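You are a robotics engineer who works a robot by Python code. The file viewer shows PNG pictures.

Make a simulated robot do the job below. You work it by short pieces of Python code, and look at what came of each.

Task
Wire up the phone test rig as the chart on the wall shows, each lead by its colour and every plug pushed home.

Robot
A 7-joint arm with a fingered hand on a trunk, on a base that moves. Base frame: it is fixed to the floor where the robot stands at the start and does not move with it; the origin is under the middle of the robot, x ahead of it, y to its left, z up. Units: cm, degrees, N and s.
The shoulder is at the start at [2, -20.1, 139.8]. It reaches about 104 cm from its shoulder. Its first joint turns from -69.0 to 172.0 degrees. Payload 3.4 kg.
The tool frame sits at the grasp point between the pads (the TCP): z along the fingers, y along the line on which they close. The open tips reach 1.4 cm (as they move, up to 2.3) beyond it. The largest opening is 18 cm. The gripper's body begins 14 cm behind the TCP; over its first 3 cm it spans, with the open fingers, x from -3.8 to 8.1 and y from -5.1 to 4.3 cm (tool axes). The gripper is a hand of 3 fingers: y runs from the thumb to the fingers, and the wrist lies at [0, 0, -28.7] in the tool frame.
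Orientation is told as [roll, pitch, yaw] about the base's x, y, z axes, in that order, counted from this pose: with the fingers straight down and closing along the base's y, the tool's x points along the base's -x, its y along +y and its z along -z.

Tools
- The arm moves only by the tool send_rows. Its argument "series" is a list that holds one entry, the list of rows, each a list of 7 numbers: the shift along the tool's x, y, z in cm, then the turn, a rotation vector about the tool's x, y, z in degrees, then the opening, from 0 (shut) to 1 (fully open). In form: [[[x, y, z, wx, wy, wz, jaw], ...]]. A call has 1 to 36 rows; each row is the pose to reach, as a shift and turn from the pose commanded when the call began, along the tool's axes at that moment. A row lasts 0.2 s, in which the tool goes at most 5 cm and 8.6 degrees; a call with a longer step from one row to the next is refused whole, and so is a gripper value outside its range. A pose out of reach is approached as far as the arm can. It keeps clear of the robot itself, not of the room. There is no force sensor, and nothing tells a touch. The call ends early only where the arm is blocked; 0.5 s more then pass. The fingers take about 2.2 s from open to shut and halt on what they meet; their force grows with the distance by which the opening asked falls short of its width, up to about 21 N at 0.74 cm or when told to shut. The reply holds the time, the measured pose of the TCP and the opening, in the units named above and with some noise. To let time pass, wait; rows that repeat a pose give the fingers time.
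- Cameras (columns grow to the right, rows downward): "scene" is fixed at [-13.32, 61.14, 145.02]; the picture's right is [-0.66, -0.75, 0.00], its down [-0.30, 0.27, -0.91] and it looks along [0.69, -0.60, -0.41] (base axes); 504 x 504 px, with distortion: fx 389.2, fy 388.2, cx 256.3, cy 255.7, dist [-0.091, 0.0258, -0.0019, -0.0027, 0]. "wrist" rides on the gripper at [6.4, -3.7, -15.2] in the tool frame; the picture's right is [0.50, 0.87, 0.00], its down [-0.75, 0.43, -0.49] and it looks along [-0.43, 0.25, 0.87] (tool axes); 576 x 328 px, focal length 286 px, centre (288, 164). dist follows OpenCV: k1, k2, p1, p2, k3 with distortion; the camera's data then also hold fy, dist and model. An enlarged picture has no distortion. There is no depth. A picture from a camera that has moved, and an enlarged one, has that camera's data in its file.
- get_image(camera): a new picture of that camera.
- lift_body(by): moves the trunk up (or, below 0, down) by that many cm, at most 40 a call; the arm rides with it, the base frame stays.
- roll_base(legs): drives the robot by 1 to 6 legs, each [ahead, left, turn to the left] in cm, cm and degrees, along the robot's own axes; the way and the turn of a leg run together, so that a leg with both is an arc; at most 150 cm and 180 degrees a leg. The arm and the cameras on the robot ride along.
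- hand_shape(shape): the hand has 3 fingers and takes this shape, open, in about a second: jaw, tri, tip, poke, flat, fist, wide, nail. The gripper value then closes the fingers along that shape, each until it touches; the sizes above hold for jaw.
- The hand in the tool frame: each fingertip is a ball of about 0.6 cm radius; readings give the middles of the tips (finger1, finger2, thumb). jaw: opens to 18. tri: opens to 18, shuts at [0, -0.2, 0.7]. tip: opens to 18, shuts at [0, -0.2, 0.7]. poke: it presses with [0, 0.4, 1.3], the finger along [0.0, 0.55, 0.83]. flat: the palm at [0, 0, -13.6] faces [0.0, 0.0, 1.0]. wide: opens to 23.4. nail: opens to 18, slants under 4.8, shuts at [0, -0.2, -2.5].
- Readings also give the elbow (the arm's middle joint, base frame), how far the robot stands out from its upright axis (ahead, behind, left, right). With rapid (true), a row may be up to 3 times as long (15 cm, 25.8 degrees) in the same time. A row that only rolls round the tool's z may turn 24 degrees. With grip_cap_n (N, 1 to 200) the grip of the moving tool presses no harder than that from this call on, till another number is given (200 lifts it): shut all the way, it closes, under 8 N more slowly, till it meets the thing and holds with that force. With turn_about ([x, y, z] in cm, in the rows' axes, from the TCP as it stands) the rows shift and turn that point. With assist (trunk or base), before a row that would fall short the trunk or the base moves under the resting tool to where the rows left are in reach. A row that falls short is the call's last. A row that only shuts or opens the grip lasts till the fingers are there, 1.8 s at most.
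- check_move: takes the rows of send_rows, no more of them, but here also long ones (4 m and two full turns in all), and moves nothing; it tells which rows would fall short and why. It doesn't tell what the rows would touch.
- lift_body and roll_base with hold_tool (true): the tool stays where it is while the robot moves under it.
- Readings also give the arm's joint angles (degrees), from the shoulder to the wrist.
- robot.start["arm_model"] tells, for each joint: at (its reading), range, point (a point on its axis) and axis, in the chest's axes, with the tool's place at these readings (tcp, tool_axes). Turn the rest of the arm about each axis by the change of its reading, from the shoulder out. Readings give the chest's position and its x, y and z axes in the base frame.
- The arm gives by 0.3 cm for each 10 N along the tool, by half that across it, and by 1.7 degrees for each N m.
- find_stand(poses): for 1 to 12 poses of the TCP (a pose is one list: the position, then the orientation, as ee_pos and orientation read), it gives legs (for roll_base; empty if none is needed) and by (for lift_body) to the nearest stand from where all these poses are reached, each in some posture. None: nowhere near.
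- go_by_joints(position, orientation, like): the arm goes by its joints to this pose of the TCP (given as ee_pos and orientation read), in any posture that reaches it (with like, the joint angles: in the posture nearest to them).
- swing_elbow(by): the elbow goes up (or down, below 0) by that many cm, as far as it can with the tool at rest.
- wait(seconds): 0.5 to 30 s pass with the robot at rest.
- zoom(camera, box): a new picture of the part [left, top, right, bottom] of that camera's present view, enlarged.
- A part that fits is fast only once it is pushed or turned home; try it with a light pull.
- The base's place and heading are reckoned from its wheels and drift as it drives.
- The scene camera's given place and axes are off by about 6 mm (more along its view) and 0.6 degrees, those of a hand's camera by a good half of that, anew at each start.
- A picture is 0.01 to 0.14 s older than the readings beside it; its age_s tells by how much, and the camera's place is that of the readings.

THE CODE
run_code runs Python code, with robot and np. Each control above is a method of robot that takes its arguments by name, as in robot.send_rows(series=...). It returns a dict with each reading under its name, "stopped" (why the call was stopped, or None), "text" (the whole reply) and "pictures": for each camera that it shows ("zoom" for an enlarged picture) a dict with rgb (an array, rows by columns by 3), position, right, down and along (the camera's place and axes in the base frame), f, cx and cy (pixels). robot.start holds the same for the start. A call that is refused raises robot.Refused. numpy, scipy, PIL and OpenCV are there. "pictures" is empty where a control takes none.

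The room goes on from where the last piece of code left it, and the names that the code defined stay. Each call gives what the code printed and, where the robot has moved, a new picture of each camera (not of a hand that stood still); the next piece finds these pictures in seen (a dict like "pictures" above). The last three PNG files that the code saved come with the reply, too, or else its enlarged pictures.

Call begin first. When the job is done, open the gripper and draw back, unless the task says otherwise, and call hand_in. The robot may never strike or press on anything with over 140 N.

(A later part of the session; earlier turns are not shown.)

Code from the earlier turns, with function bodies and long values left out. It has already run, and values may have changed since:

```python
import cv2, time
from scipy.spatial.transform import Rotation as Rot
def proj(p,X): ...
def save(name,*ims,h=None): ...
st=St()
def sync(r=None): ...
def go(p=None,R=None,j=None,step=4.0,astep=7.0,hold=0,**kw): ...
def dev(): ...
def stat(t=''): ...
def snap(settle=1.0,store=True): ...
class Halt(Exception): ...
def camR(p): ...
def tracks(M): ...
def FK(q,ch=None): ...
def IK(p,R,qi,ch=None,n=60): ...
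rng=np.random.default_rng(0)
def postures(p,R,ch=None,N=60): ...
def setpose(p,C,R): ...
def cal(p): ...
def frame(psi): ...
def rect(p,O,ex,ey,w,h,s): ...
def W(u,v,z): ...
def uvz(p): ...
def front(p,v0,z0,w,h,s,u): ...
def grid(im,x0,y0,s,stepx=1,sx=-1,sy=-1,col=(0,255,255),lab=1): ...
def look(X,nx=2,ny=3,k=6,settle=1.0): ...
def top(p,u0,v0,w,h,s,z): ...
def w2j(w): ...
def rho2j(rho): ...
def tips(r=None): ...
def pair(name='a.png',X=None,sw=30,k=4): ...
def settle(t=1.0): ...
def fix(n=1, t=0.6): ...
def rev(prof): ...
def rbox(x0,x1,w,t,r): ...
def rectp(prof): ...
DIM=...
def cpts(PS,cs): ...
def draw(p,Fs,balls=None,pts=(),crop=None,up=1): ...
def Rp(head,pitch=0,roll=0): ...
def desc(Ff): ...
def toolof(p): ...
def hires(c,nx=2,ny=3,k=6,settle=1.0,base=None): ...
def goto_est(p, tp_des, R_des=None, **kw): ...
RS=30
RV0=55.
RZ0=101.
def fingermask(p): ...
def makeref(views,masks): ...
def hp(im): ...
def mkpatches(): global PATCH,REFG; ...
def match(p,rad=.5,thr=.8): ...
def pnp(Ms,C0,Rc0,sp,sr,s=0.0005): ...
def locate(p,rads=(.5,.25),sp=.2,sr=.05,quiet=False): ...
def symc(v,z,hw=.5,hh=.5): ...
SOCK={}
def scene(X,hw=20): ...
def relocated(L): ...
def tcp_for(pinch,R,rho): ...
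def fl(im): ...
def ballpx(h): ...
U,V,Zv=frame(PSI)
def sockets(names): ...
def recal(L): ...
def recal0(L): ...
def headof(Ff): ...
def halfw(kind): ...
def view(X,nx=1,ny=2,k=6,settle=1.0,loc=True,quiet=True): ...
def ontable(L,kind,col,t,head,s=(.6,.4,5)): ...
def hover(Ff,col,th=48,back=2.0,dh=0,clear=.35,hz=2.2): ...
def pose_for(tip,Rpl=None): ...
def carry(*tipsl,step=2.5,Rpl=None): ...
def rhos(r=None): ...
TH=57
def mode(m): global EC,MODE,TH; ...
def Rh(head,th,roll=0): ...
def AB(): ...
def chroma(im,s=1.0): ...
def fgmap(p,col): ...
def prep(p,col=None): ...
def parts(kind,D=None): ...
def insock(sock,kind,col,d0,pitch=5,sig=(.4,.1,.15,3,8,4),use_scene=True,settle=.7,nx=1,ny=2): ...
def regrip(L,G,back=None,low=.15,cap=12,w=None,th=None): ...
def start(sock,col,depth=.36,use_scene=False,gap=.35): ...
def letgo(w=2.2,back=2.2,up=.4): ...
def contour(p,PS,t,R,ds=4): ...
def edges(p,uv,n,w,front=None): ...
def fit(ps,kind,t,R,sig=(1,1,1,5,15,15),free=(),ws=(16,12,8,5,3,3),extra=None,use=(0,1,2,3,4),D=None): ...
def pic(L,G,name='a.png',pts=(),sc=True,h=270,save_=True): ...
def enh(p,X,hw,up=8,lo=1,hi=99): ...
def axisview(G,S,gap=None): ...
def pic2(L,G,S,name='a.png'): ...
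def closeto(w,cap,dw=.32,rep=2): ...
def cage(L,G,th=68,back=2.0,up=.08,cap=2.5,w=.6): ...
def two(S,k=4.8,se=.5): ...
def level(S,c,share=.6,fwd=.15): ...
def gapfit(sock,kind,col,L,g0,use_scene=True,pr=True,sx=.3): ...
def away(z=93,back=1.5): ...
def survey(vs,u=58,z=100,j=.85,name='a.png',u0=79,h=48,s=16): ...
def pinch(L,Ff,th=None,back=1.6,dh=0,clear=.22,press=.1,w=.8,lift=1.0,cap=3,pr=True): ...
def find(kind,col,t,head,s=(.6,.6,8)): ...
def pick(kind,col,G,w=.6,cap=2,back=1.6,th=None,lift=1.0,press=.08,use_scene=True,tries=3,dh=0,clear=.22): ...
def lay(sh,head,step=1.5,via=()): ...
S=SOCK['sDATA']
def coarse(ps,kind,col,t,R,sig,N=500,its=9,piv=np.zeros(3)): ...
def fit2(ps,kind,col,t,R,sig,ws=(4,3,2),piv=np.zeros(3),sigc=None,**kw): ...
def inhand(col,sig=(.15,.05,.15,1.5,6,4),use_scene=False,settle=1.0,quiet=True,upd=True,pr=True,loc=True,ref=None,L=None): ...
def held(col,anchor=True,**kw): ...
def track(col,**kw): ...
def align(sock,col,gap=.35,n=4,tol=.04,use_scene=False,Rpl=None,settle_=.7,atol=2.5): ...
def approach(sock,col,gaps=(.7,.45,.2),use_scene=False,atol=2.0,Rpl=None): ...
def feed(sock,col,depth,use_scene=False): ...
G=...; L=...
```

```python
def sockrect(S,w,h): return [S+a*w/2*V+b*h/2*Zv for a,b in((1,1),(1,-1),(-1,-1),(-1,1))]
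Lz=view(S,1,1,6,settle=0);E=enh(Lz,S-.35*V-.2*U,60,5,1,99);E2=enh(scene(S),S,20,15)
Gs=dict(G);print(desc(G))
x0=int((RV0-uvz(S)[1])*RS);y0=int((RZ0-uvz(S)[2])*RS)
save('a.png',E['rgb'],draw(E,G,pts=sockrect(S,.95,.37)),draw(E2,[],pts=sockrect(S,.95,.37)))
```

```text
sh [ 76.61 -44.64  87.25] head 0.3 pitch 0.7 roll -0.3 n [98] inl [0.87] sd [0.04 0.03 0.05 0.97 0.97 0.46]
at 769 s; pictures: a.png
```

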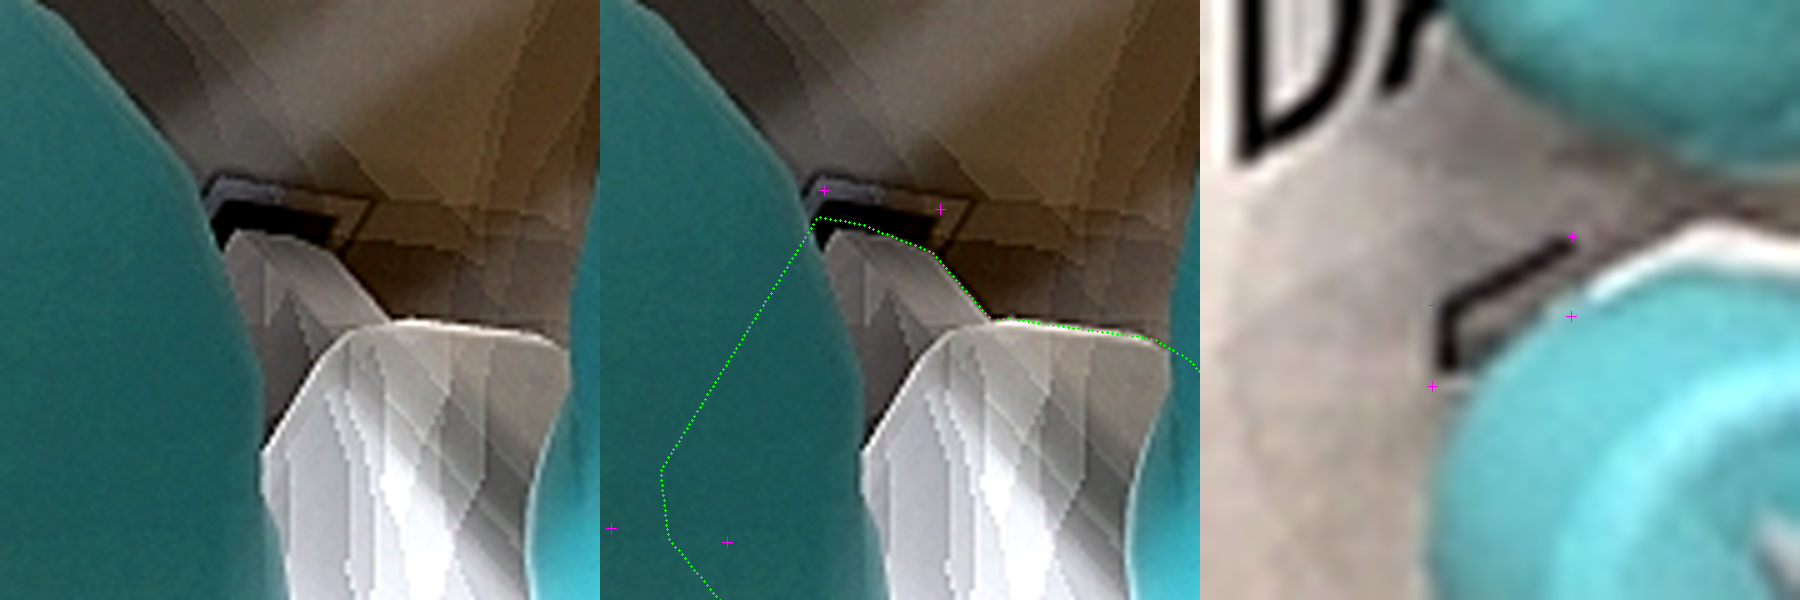

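```python
go(grip_cap_n=9,hold=2);print(rhos(),st.r['gripper_width'])
L,G=feed('sDATA','white',.55);pic2(L,G,S,'a.png')
```

```text
[1.03 1.05 0.33] 1.46
 feed 0.55 tip [ 0.21 -0.02 -0.05] dtip [-0.04  0.06 -0.01] drot [ 0.2  2.6 -0.1] [82] [0.9] hand [-0.39  0.04  0.17] [1.   1.05 0.33]
at 773 s; pictures: scene, wrist, a.png
```

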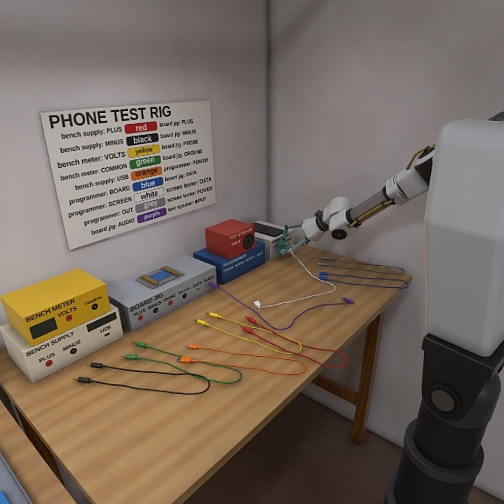

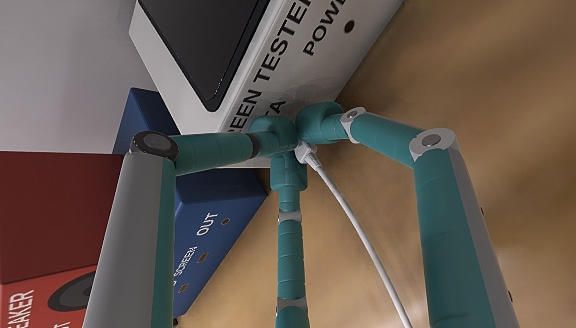

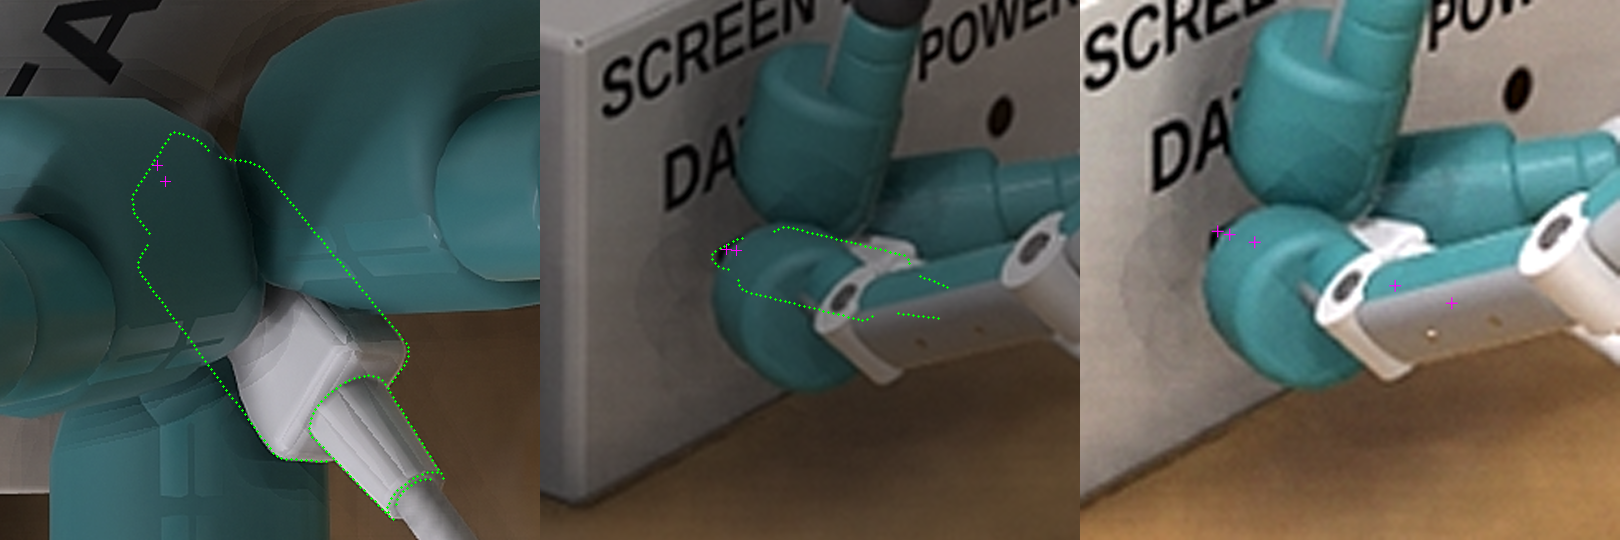

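```python
go(st.p-.15*U,hold=1);go(j=w2j(2.6),hold=1);go(st.p+W(-.5,0,.2),hold=1)
L,G=insock('sDATA','C','white',.25,4,sig=(.2,.1,.15,2,6,5),ny=2);pic2(L,G,S)
```

```text
sock sh [ 76.68 -44.46  86.99] head -12.7 pitch 16.6 roll 1.2 n [206, 18] inl [0.95, 1.0] sd [0.01 0.01 0.02 1.43 1.24 0.69] gap 0.573 in 0.09
at 777 s; pictures: scene, wrist, a.png
```

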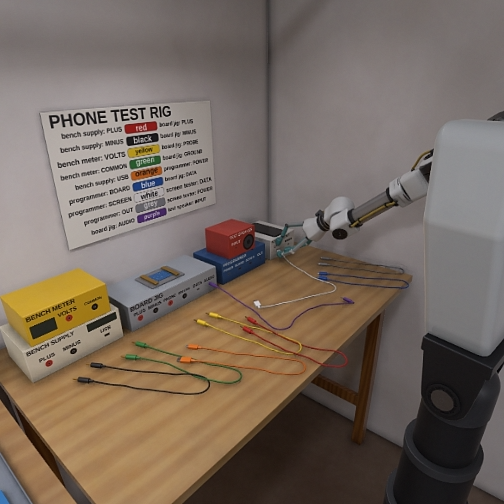

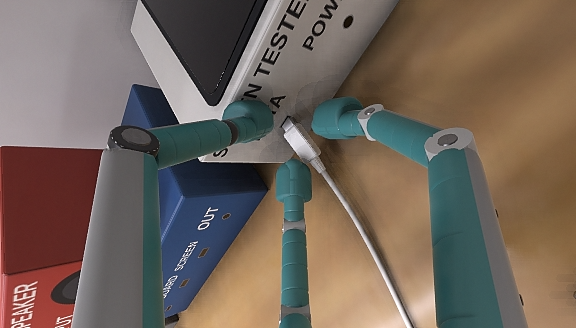

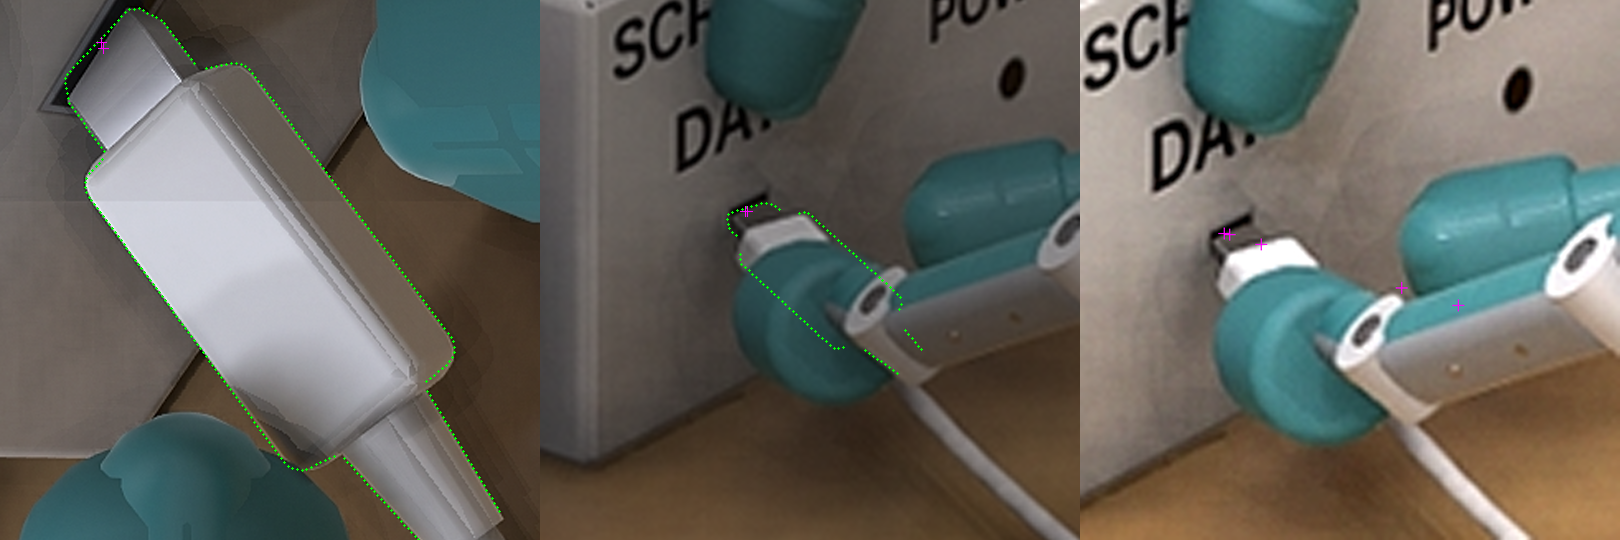

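```python
def cage(L,G,th=68,back=2.0,up=.08,cap=2.5,w=.6,head=None,wo=None):
    R=Rh(headof(G) if head is None else head,th);c=G['t']-back*G['R'][:,0];tg=c+up*Zv-R@[0,0,.71]
    goto_est(L,tg,R,step=.4,astep=3,hold=2,j=st.j if wo is None else w2j(wo))
    L2=view(c,1,1,4.8,settle=.6);e=toolof(L2)[0]-tg
    if np.abs(e).max()>.09: goto_est(L2,tg,hold=1);e=0*e
    st.coff=tg+e-st.p
    closeto(w,cap);print(' cage',rhos(),st.r['gripper_width'],tips().round(2).tolist(),uvz(c))
    st.g=dict(kind=G['kind'],t=R.T@(G['t']-tg),R=R.T@G['R']);return c
def level(S,c,th=70,fwd=.15):
    n=np.linalg.norm(c-S);c2=S-(n-fwd)*U;R=Rh(0,th)
    go(c2-R@[0,0,.71]-st.coff,R,step=.15,astep=2,hold=1);return c2
c=cage(L,G,th=70,back=2.75,up=0,cap=2.5,w=.45);ims=[two(S)]
c2=level(S,c,70,.1);ims.append(two(S));G=gapfit('sDATA','C','white',st.L,.5,use_scene=False)
save('a.png',*ims,draw(st.L,G,up=2.27)[:,250:1050])
```

```text
cage [0.96 0.9  1.  ] 0.84 [[73.74, -44.74, 85.82], [74.02, -43.2, 85.7], [74.39, -44.03, 87.16]] [ 74.11 -43.88  86.2 ]
t 785.4 tool [ 73.44 -43.81  86.42] tool-cmd [-0.17  0.12  0.12] [0.96 0.9  0.89] 0.84
t 788.4 tool [ 73.18 -44.69  87.43] tool-cmd [-0.26  0.01  0.12] [0.92 0.9  0.69] 0.71
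   gap 0.587 sh [ 76.67 -44.64  87.16] head 0.8 pitch 3.3 roll 0.0 n [71] inl [0.94]
at 788 s; pictures: scene, wrist, a.png
```

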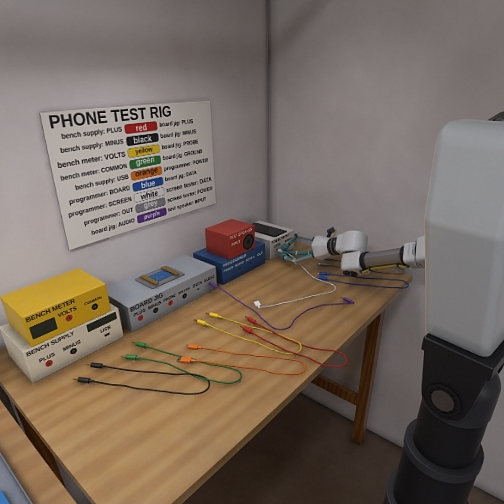

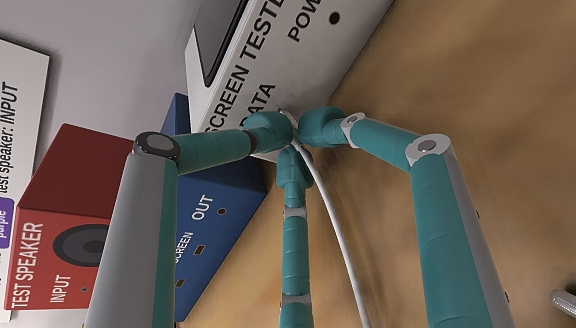

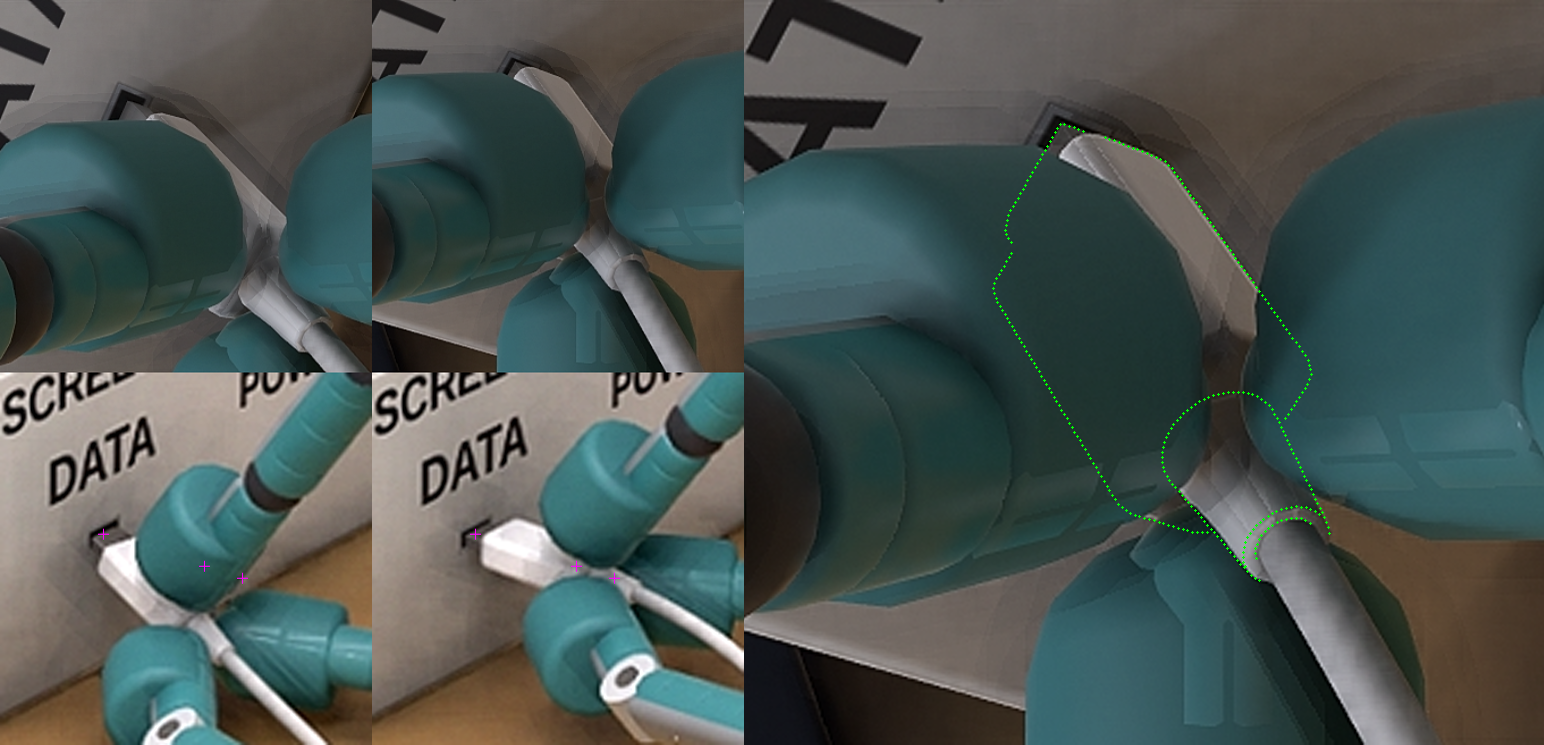

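```python
def push(sock,kind,col,g0,step=.3,maxdef=1.25,n=9,caps=(8,18),use_scene=False,stop=.06):
    S=SOCK[sock];ims=[];g=g0;go(grip_cap_n=caps[0],hold=2);hi=False;last=None
    for i in range(n):
        go(st.p+step*U,step=.12,hold=1);L=view(S-2.0*U,1,1,4.6,settle=.5);tp=toolof(L)[0];df=uvz(st.p+st.coff-tp)
        G=gapfit(sock,kind,col,L,g,use_scene=use_scene,pr=False,sx=.2);g=G['gap'];st.LG=(L,G)
        print(f" push {i} u {uvz(tp)[0]:.2f} give {df} gap {g:.2f}",desc(G).split(' sd')[0][22:],rhos())
        E=enh(scene(S-2*U),S-2.0*U,50,3,1,99.5)
        ims.append(np.vstack([cv2.resize(draw(L,G)[:,124:452],(300,300)),draw(E,[],pts=[S-d*U for d in (0,DIM[kind]['L'],DIM[kind]['L']+1)])]))
        if not hi and (DIM[kind]['l']-g>.35 or df[0]>.35): go(grip_cap_n=caps[1],hold=2);hi=True
        if df[0]>maxdef or (g<stop and df[0]>.7): break
    save('a.png',*(ims if len(ims)<=5 else [ims[k] for k in np.linspace(0,len(ims)-1,5).astype(int)]));return df[0],g
def release(sock,kind,col,df,wo=2.6,g=0,use_scene=True,name='b.png'):
    S=SOCK[sock];go(st.p-max(0,df-.1)*U,step=.3,hold=1);go(j=w2j(wo),hold=1);go(st.p+W(-.7,0,.3),step=.3)
    L,G=insock(sock,kind,col,DIM[kind]['l']-g,0,sig=(.2,.05,.05,1.5,2.5,2.5),ny=2,use_scene=use_scene);pic2(L,G,S,name);return L,G
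df,g=push('sDATA','C','white',.58,n=5)
```

```text
push 0 u 73.26 give [0.35 0.12 0.14] gap 0.57 15] head 2.9 pitch 2.5 roll -0.1 n [50] inl [0.94] [0.85 0.9  0.53]
 push 1 u 73.42 give [0.49 0.11 0.15] gap 0.57 15] head 3.5 pitch 1.6 roll 0.0 n [46] inl [0.85] [0.85 0.92 0.68]
 push 2 u 73.62 give [0.59 0.2  0.13] gap 0.62 13] head 4.9 pitch 4.1 roll -0.2 n [41] inl [0.68] [0.94 0.93 0.7 ]
 push 3 u 73.79 give [0.73 0.13 0.22] gap 0.65 19] head 0.3 pitch 0.4 roll -0.0 n [11] inl [0.09] [0.91 0.93 0.35]
 push 4 u 73.88 give [0.93 0.14 0.29] gap 0.66 18] head 0.5 pitch 0.4 roll -0.0 n [2] inl [0.5] [0.91 0.93 0.35]
at 800 s; pictures: scene, wrist, a.png
```

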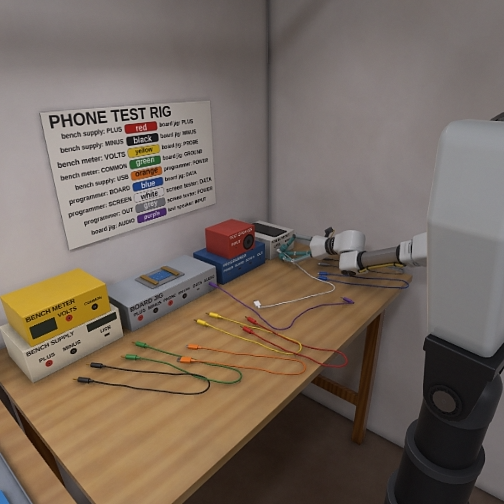

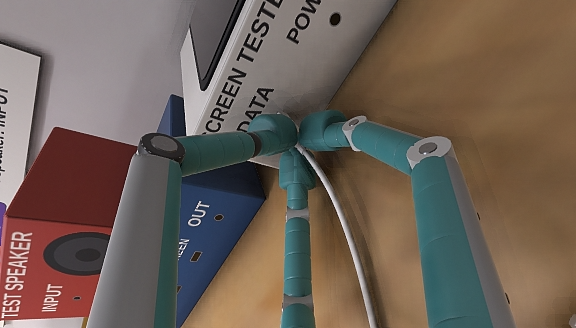

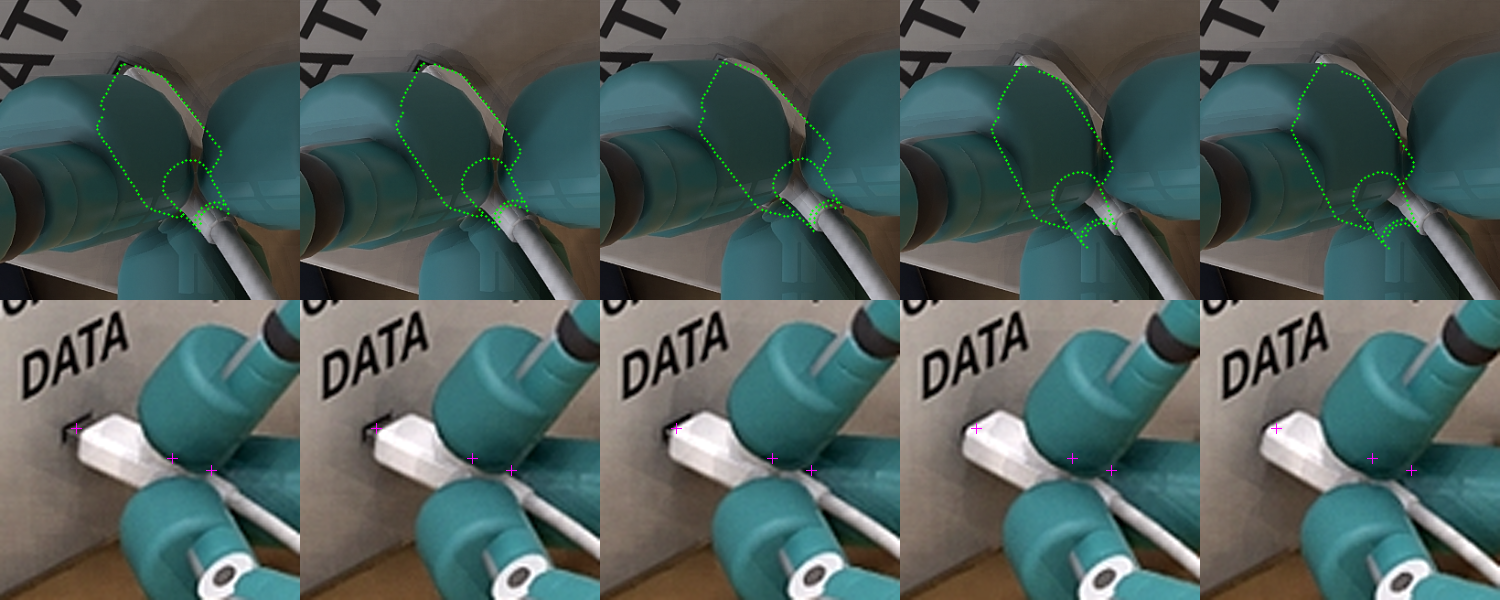

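```python
go(st.p+W(0,.12,.4),step=.1,hold=2);ims=[two(S)]
go(st.p+W(.25,0,0),step=.1,hold=2);ims.append(two(S));save('a.png',*ims)
df=uvz(st.p+st.coff-toolof(st.L)[0])[0]
L,G=release('sDATA','C','white',df,g=.1)
```

```text
t 802.3 tool [ 73.87 -44.69  87.47] tool-cmd [-1.06 -0.1  -0.25] [0.88 1.07 0.32] 0.58
t 804.4 tool [ 73.91 -44.74  87.46] tool-cmd [-1.27 -0.15 -0.26] [0.88 1.07 0.32] 0.71
sock sh [ 77.04 -44.63  87.18] head 8.6 pitch 3.6 roll 0.3 n [56, 41] inl [0.71, 0.9] sd [0.03 0.01 0.02 1.3  0.46 0.32] gap 0.213 in 0.45
at 809 s; pictures: scene, wrist, a.png, b.png
```

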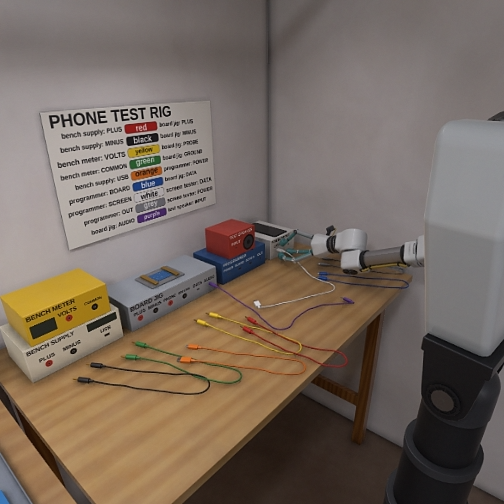

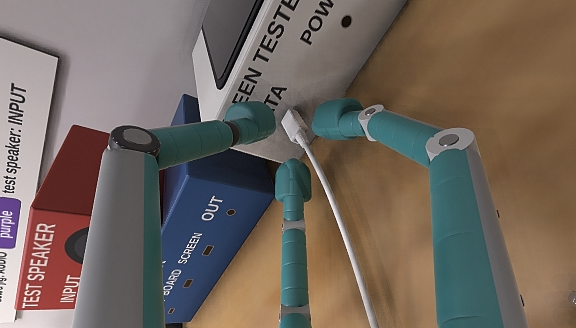

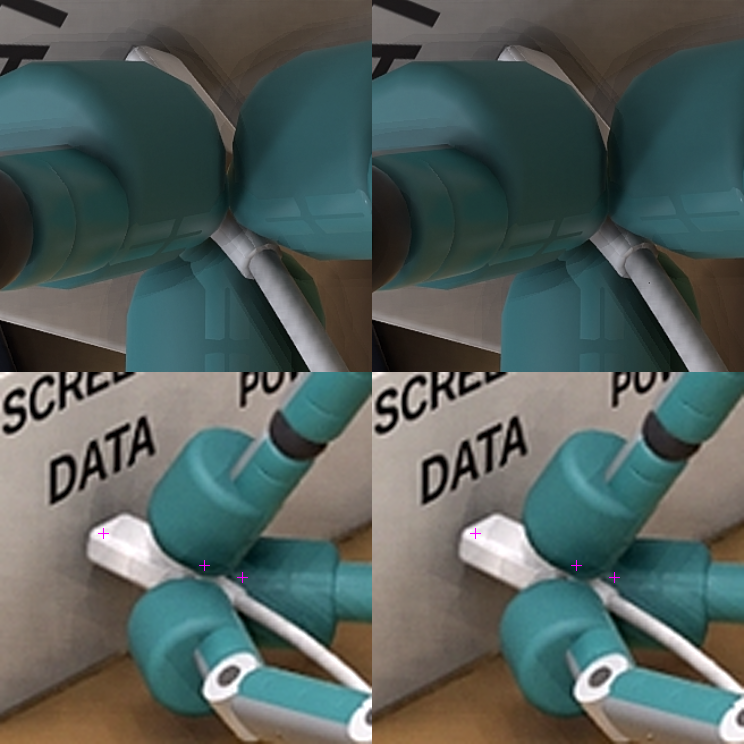

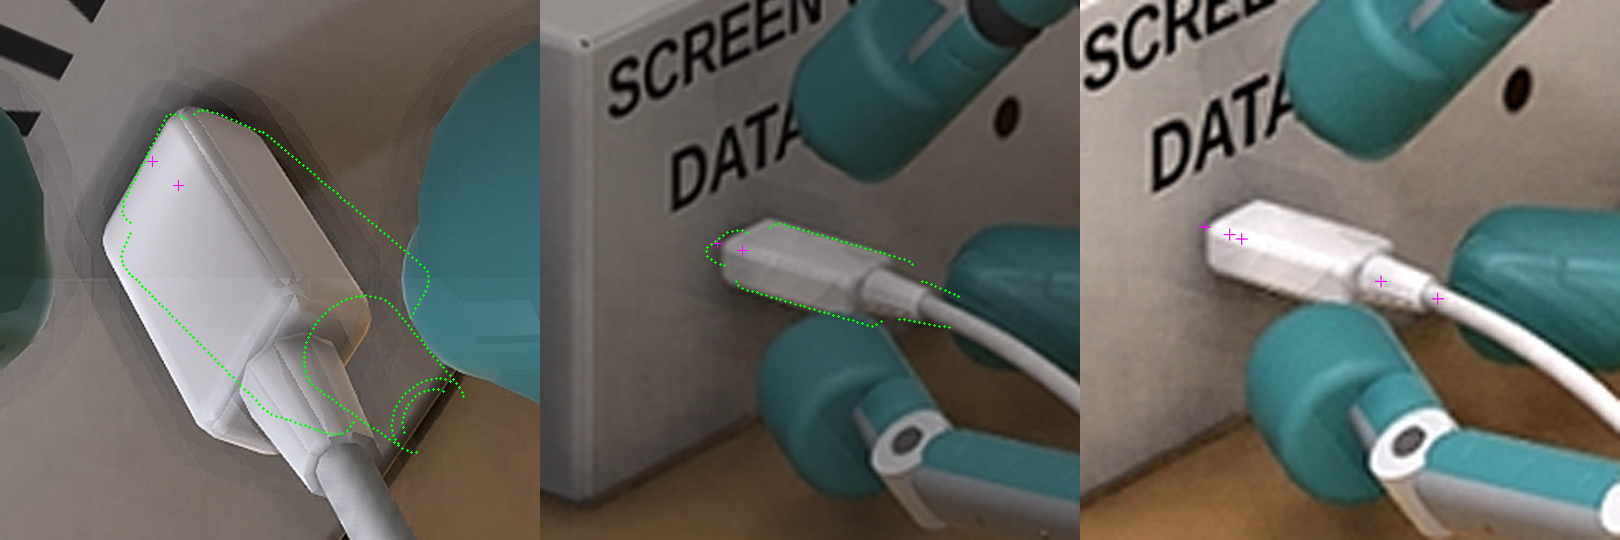

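```python
def seatfit(sock,kind,col,ps,g0=0.05,pr=True):
    S=SOCK[sock];best=None
    for p in ps: p['rw']=0
    st.col=col
    for g in (g0-.1,g0,g0+.12,g0+.25):
      for pit in (0,2):
        t=S-g*U;R=Rp(0,pit)
        pri=lambda a,B:np.r_[uvz(a-S)[1:]/.04,Rot.from_matrix(Rp(0).T@B).as_rotvec(degrees=True)/[.01 if 'R' in DIM[kind] else 1.5,3,3]]
        G=fit(ps,kind,t,R,sig=(9,9,9,90,90,90),ws=(10,6,4,2),extra=pri,use=(0,2,3,4));sc=sum(n*i for n,i in zip(G['n'],G['inl']))
        if best is None or sc>best[0]: best=(sc,G)
    G=best[1];G['ps']=ps;G['gap']=(S-G['t'])@U
    if pr: print('seat gap',round(G['gap'],3),desc(G))
    return G
G=seatfit('sDATA','C','white',G['ps']);pic2(L,G,S)
```

```text
seat gap 0.028 sh [ 77.22 -44.61  87.22] head -0.5 pitch 0.4 roll 0.6 n [173, 41] inl [0.91, 0.98] sd [0.03 0.01 0.02 1.07 0.4  0.25]
at 809 s; pictures: a.png
```

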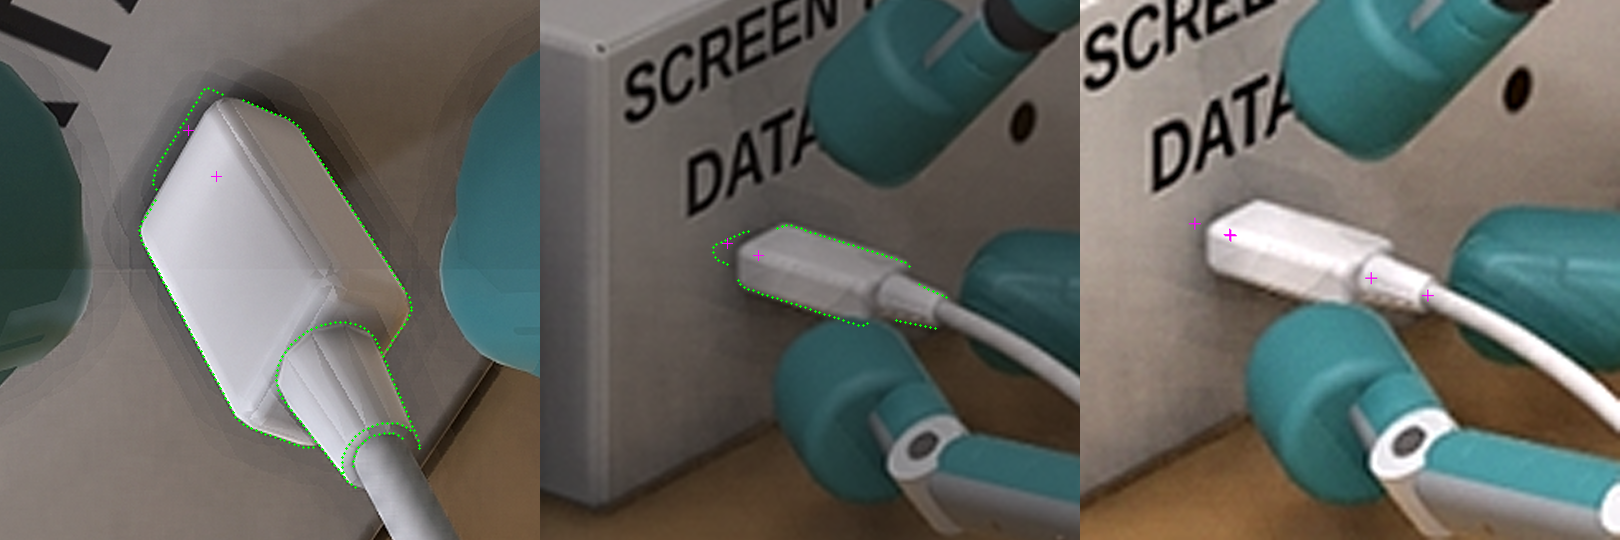

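```python
away();P=survey([-36,-24,-14],z=104)
```

```text
at 820 s; pictures: scene, wrist, a.png
```

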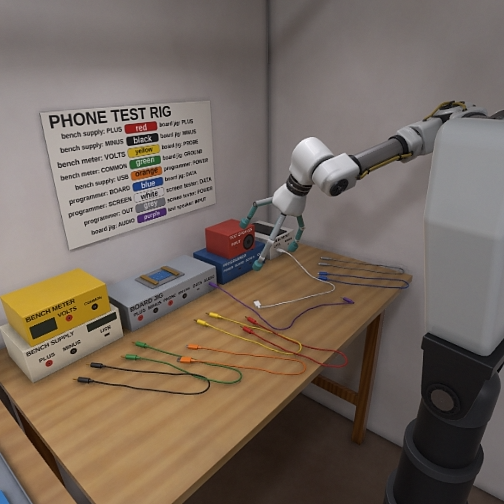

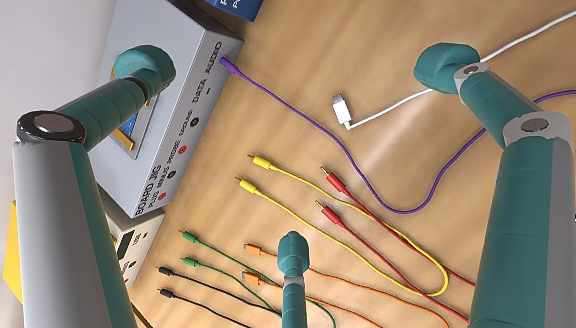

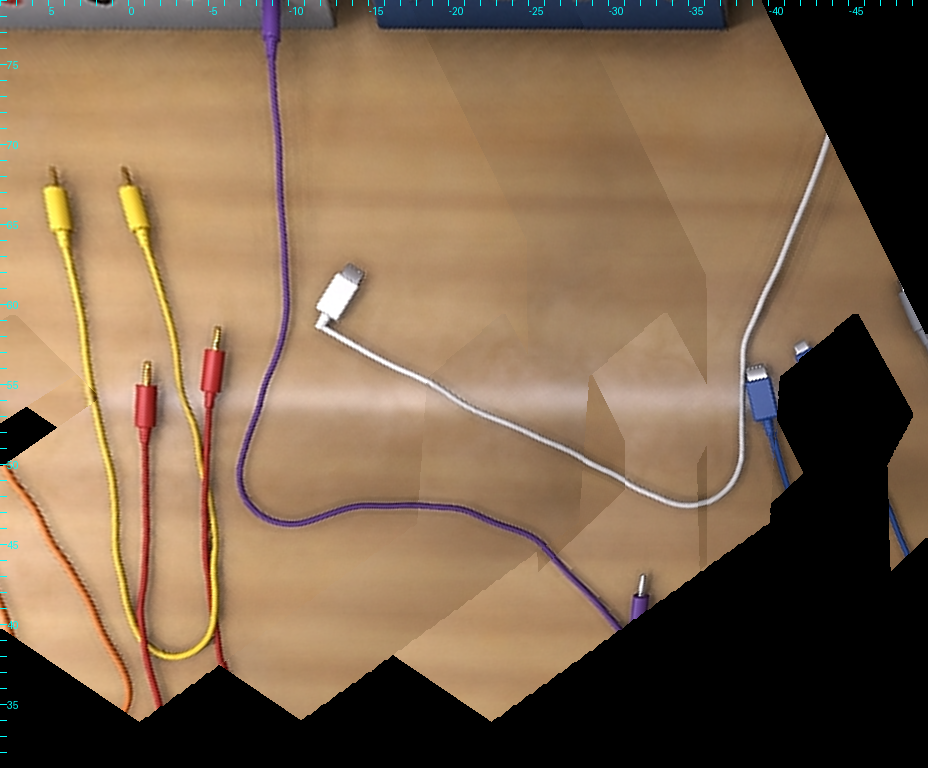

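```python
stat()
def elbow_down(z=118):
    e=st.r['elbow'][2]
    if e>z+4:
        r=robot.swing_elbow(by=float(z-e));sync(robot.wait(seconds=1.2));stat('elbow')
go(W(60,-14,94),Rh(-10,50),j=rho2j(2.0),step=3);elbow_down();stat()
L,G=hover(dict(kind='A',t=W(61.7,-13.2,84.46),R=Rp(-30)),'white',th=TH,back=1.9);pic(L,G,'b.png')
pinch(L,G,back=1.9,press=.12,w=1.1,cap=4,lift=1.0)
L,G,ok=held('white',use_scene=True,settle=.5);print(ok);pic(L,G)
```

```text
t 819.7 pos [59.09, -5.1, 104.13] dev [-0.33  0.27  0.13] [-0.17 -0.23 -0.1 ] w 15.48 elb [26.41, -37.86, 135.84] q [92.1, 52.6, -109.8, 125.6, 49.5, -65.0, -103.4]
elbow t 824.0 pos [61.11, -4.92, 94.06] dev [0. 0. 0.] [0. 0. 0.] w 2.63 elb [22.26, -35.51, 117.52] q [50.4, 48.2, -89.9, 116.5, 0.2, -69.7, -89.7]
 t 824.0 pos [61.11, -4.92, 94.06] dev [0. 0. 0.] [0. 0. 0.] w 2.63 elb [22.26, -35.51, 117.52] q [50.4, 48.2, -89.9, 116.5, 0.2, -69.7, -89.7]
hover sh [ 61.44 -13.85  84.46] head -32.3 pitch -0.3 roll -0.1 n [146] inl [0.86] sd [0.02 0.01 0.02 0.86 0.37 0.21]
 shut t 837.3 z [84.71 84.73 85.95] [1.33 1.39 0.92] 1.73 dev [-0.   -0.07 -0.12]
hand sh [ 61.4  -13.95  85.53] head -37.2 pitch -1.4 roll 0.7 n [101, 5] inl [0.84, 1.0] tip [ 62.16 -14.53  85.5 ] pinch [-1.82 -0.01  0.33] dtip [-0.04 -0.18  0.18] drot [ 0.4  0.9 -4.7]
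True
at 843 s; pictures: scene, wrist, b.png, a.png
```

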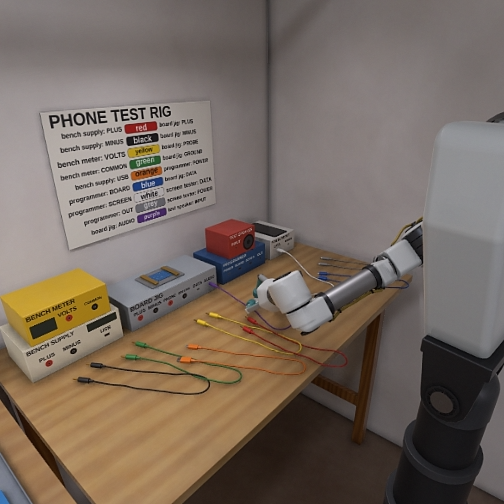

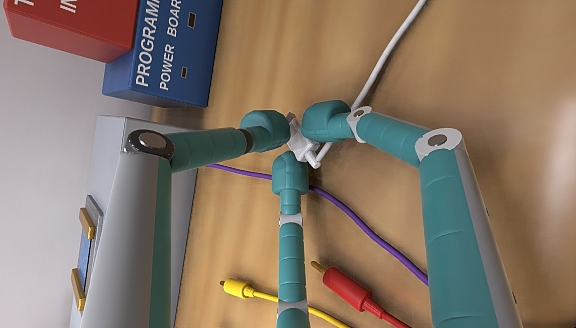

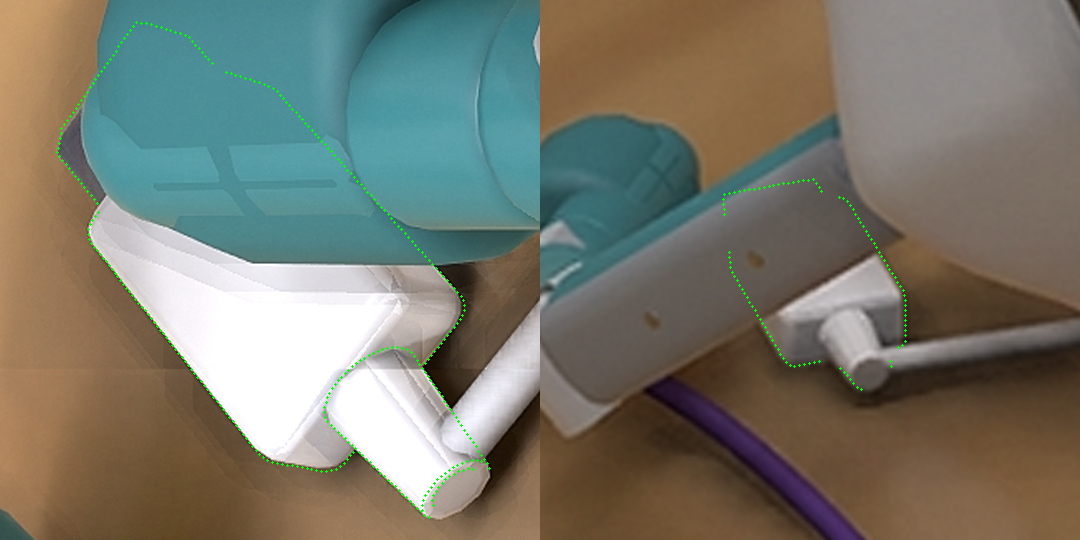

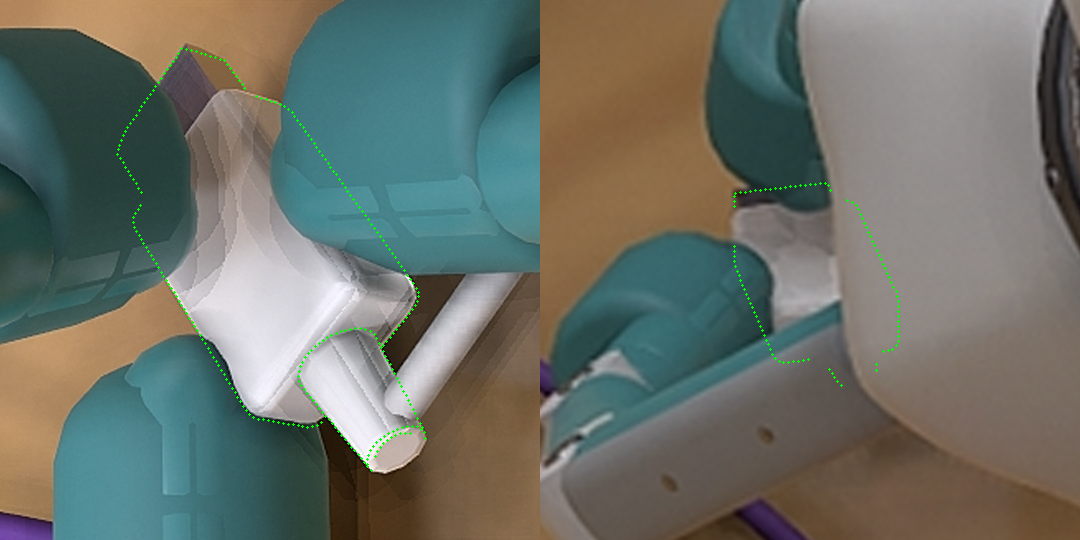

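```python
S=SOCK['pSCREEN']
carry(W(68,-18,87),Rpl=Rp(-15),step=1.5);carry(W(70.5,-29.3,86.5),step=1.5);stat()
L,G,ok=held('white',use_scene=True,settle=1);L,G,ok=held('white',use_scene=True,settle=0);pic(L,G,'c.png')
assert ok
carry(S-1.0*U,step=1);L,G=approach('pSCREEN','white')
L,G=feed('pSCREEN','white',.25);pic2(L,G,S,'a.png')
def mouth(S,w,h,name='b.png'):
    Lz=view(S,1,1,6,settle=0);E=enh(Lz,S-.45*w*V-.15*U,70,4,1,99);E2=enh(scene(S),S,28,10)
    save(name,E['rgb'],draw(E2,[],pts=sockrect(S,w,h)))
mouth(S,1.3,.55)
```

```text
t 849.8 pos [71.02, -19.25, 87.61] dev [-0.   -0.07  0.04] [-0.05  0.03 -0.38] w 1.73 elb [18.3, -38.71, 118.88] q [46.6, 55.6, -86.5, 81.3, -28.2, -16.8, -73.5]
hand sh [ 69.57 -29.4   86.57] head -0.3 pitch 1.1 roll 0.9 n [108, 29] inl [0.87, 0.93] tip [ 70.53 -29.41  86.59] pinch [-1.84 -0.    0.33] dtip [0.03 0.01 0.06] drot [ 0.9 -1.2  0.2]
hand sh [ 69.58 -29.4   86.57] head -0.3 pitch 1.1 roll 1.4 n [107, 29] inl [0.9, 0.93] tip [ 70.53 -29.4   86.59] pinch [-1.84 -0.    0.33] dtip [-0.  0.  0.] drot [ 0.5 -0.   0. ]
 appr [-0.67  0.02  0.01] dtip [0.01 0.01 0.03] drot [ 0.  -0.6  0.2] [105] [0.9]
 appr [-0.5  -0.07  0.06] dtip [ 0.01 -0.03  0.14] drot [-0.1 -2.8 -0.6] [109] [0.92]
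 appr [-0.21 -0.04 -0.03] dtip [0.01 0.   0.04] drot [-0.  -0.7  0.1] [105] [0.9]
 feed 0.25 tip [0.14 0.04 0.04] dtip [-0.05 -0.04  0.11] drot [ 0.  -2.5 -0.6] [105] [0.91] hand [-0.05 -0.04 -0.02] [1.33 1.39 0.92]
at 893 s; pictures: scene, wrist, c.png, a.png, b.png
```

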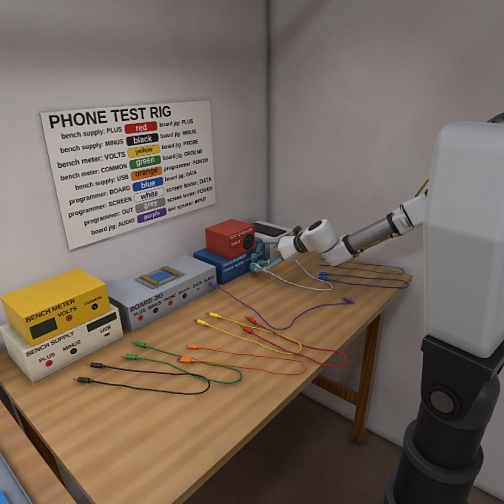

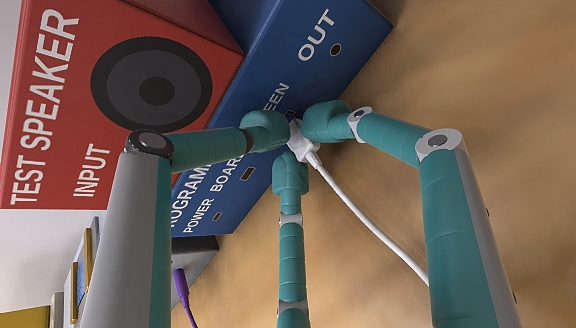

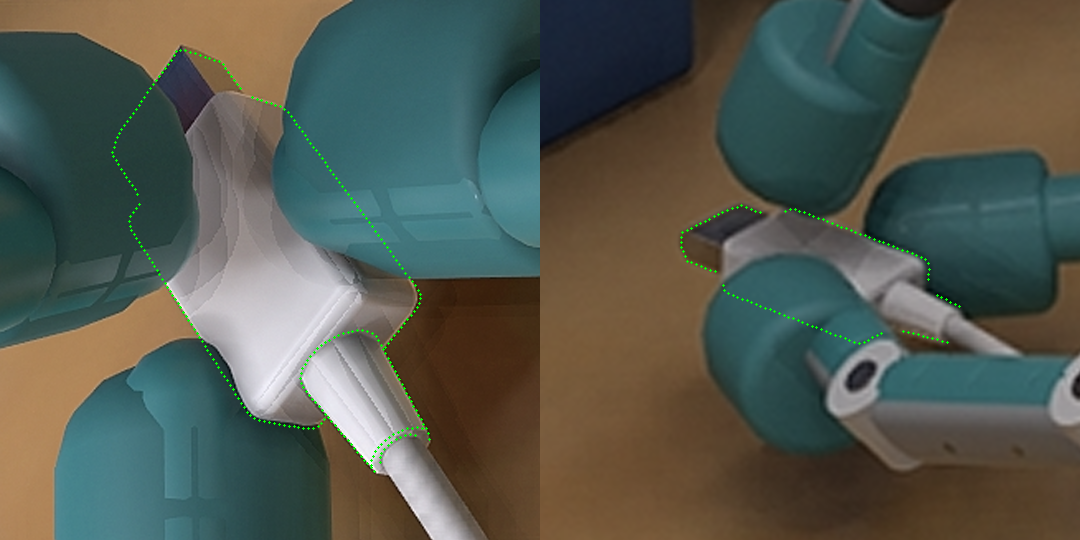

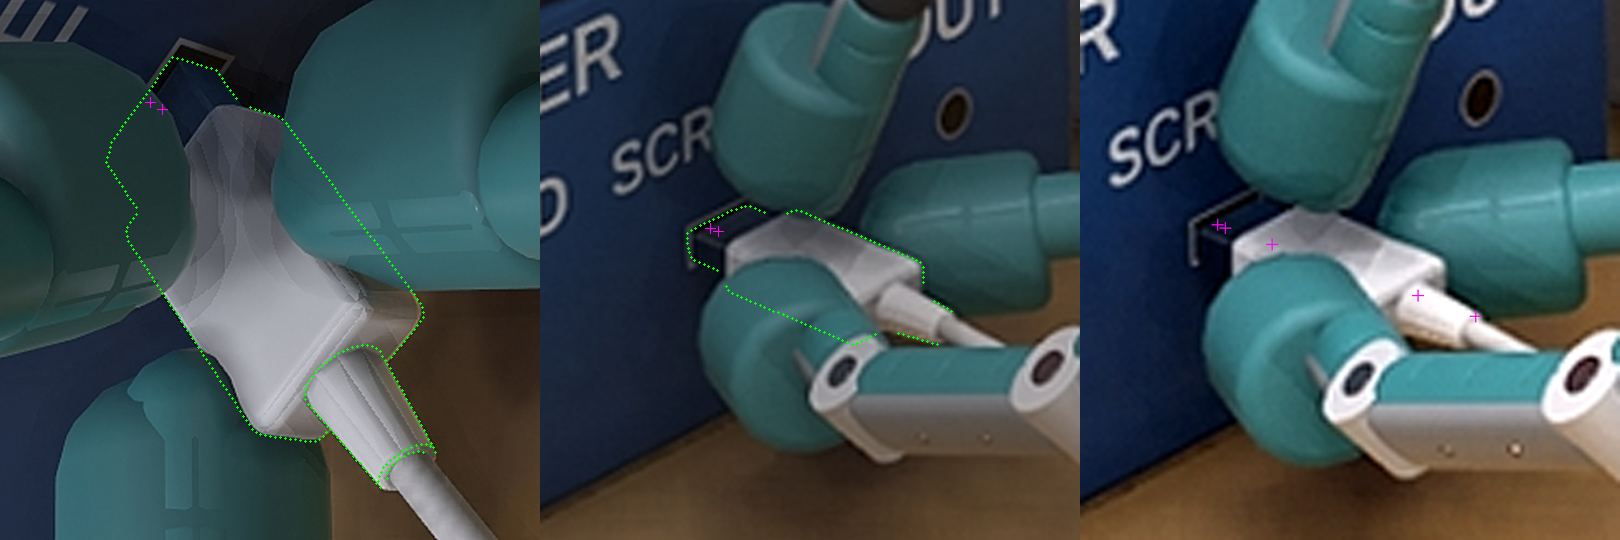

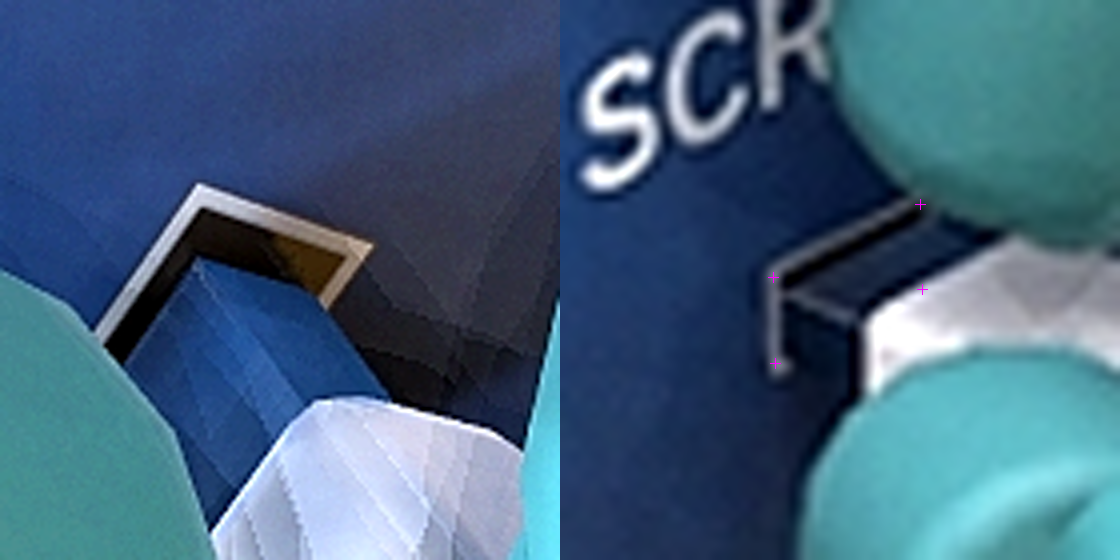

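```python
def feeds(sock,col,depths,kind,zk=.3):
    S=SOCK[sock];ims=[];give=0
    for d in depths:
        go(S+d*U-st.off+Zv*zk*give,step=.12,hold=1)
        L=view(S-2.0*U,1,1,4.6,settle=.5);tp,tR=toolof(L);g=st.ref;nom=tp+tR@(g['t']+g['R'][:,0]*DIM[kind]['l'])
        give=max(0,d-uvz(nom-S)[0]);G=gapfit(sock,kind,col,L,DIM[kind]['l']-uvz(nom-S)[0]+.05,use_scene=False,pr=False,sx=.2)
        print(f' feed {d} hand-tip {uvz(nom-S)} give {give:.2f} gap {G["gap"]:.2f}',desc(G).split(' sd')[0][24:],rhos())
        E=enh(scene(S-2*U),S-2.0*U,50,3,1,99.5)
        ims.append(np.vstack([cv2.resize(draw(L,G)[:,124:452],(300,300)),draw(E,[],pts=[S-x*U for x in (0,DIM[kind]['L'],DIM[kind]['L']+1)])]))
        if min(rhos()[:2])<.62: print('fingers closed: lost?');break
    save('a.png',*ims);return give,G['gap']
st.off=st.off+W(0,.05,-.03)
go(grip_cap_n=10,hold=2)
give,g=feeds('pSCREEN','white',[.5,.75,1.0],'A')
```

```text
feed 0.5 hand-tip [ 0.33 -0.03 -0.03] give 0.17 gap 0.60 ] head -0.1 pitch -0.6 roll -0.4 n [89] inl [0.93] [1.21 1.27 0.35]
 feed 0.75 hand-tip [ 0.51 -0.1   0.04] give 0.24 gap 0.44 ] head 0.5 pitch -2.0 roll -0.3 n [90] inl [0.87] [1.15 1.26 0.32]
 feed 1.0 hand-tip [ 0.62 -0.11 -0.03] give 0.38 gap 0.41 ] head 1.6 pitch -1.3 roll -0.1 n [95] inl [0.87] [1.12 1.17 0.32]
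at 902 s; pictures: scene, wrist, a.png
```

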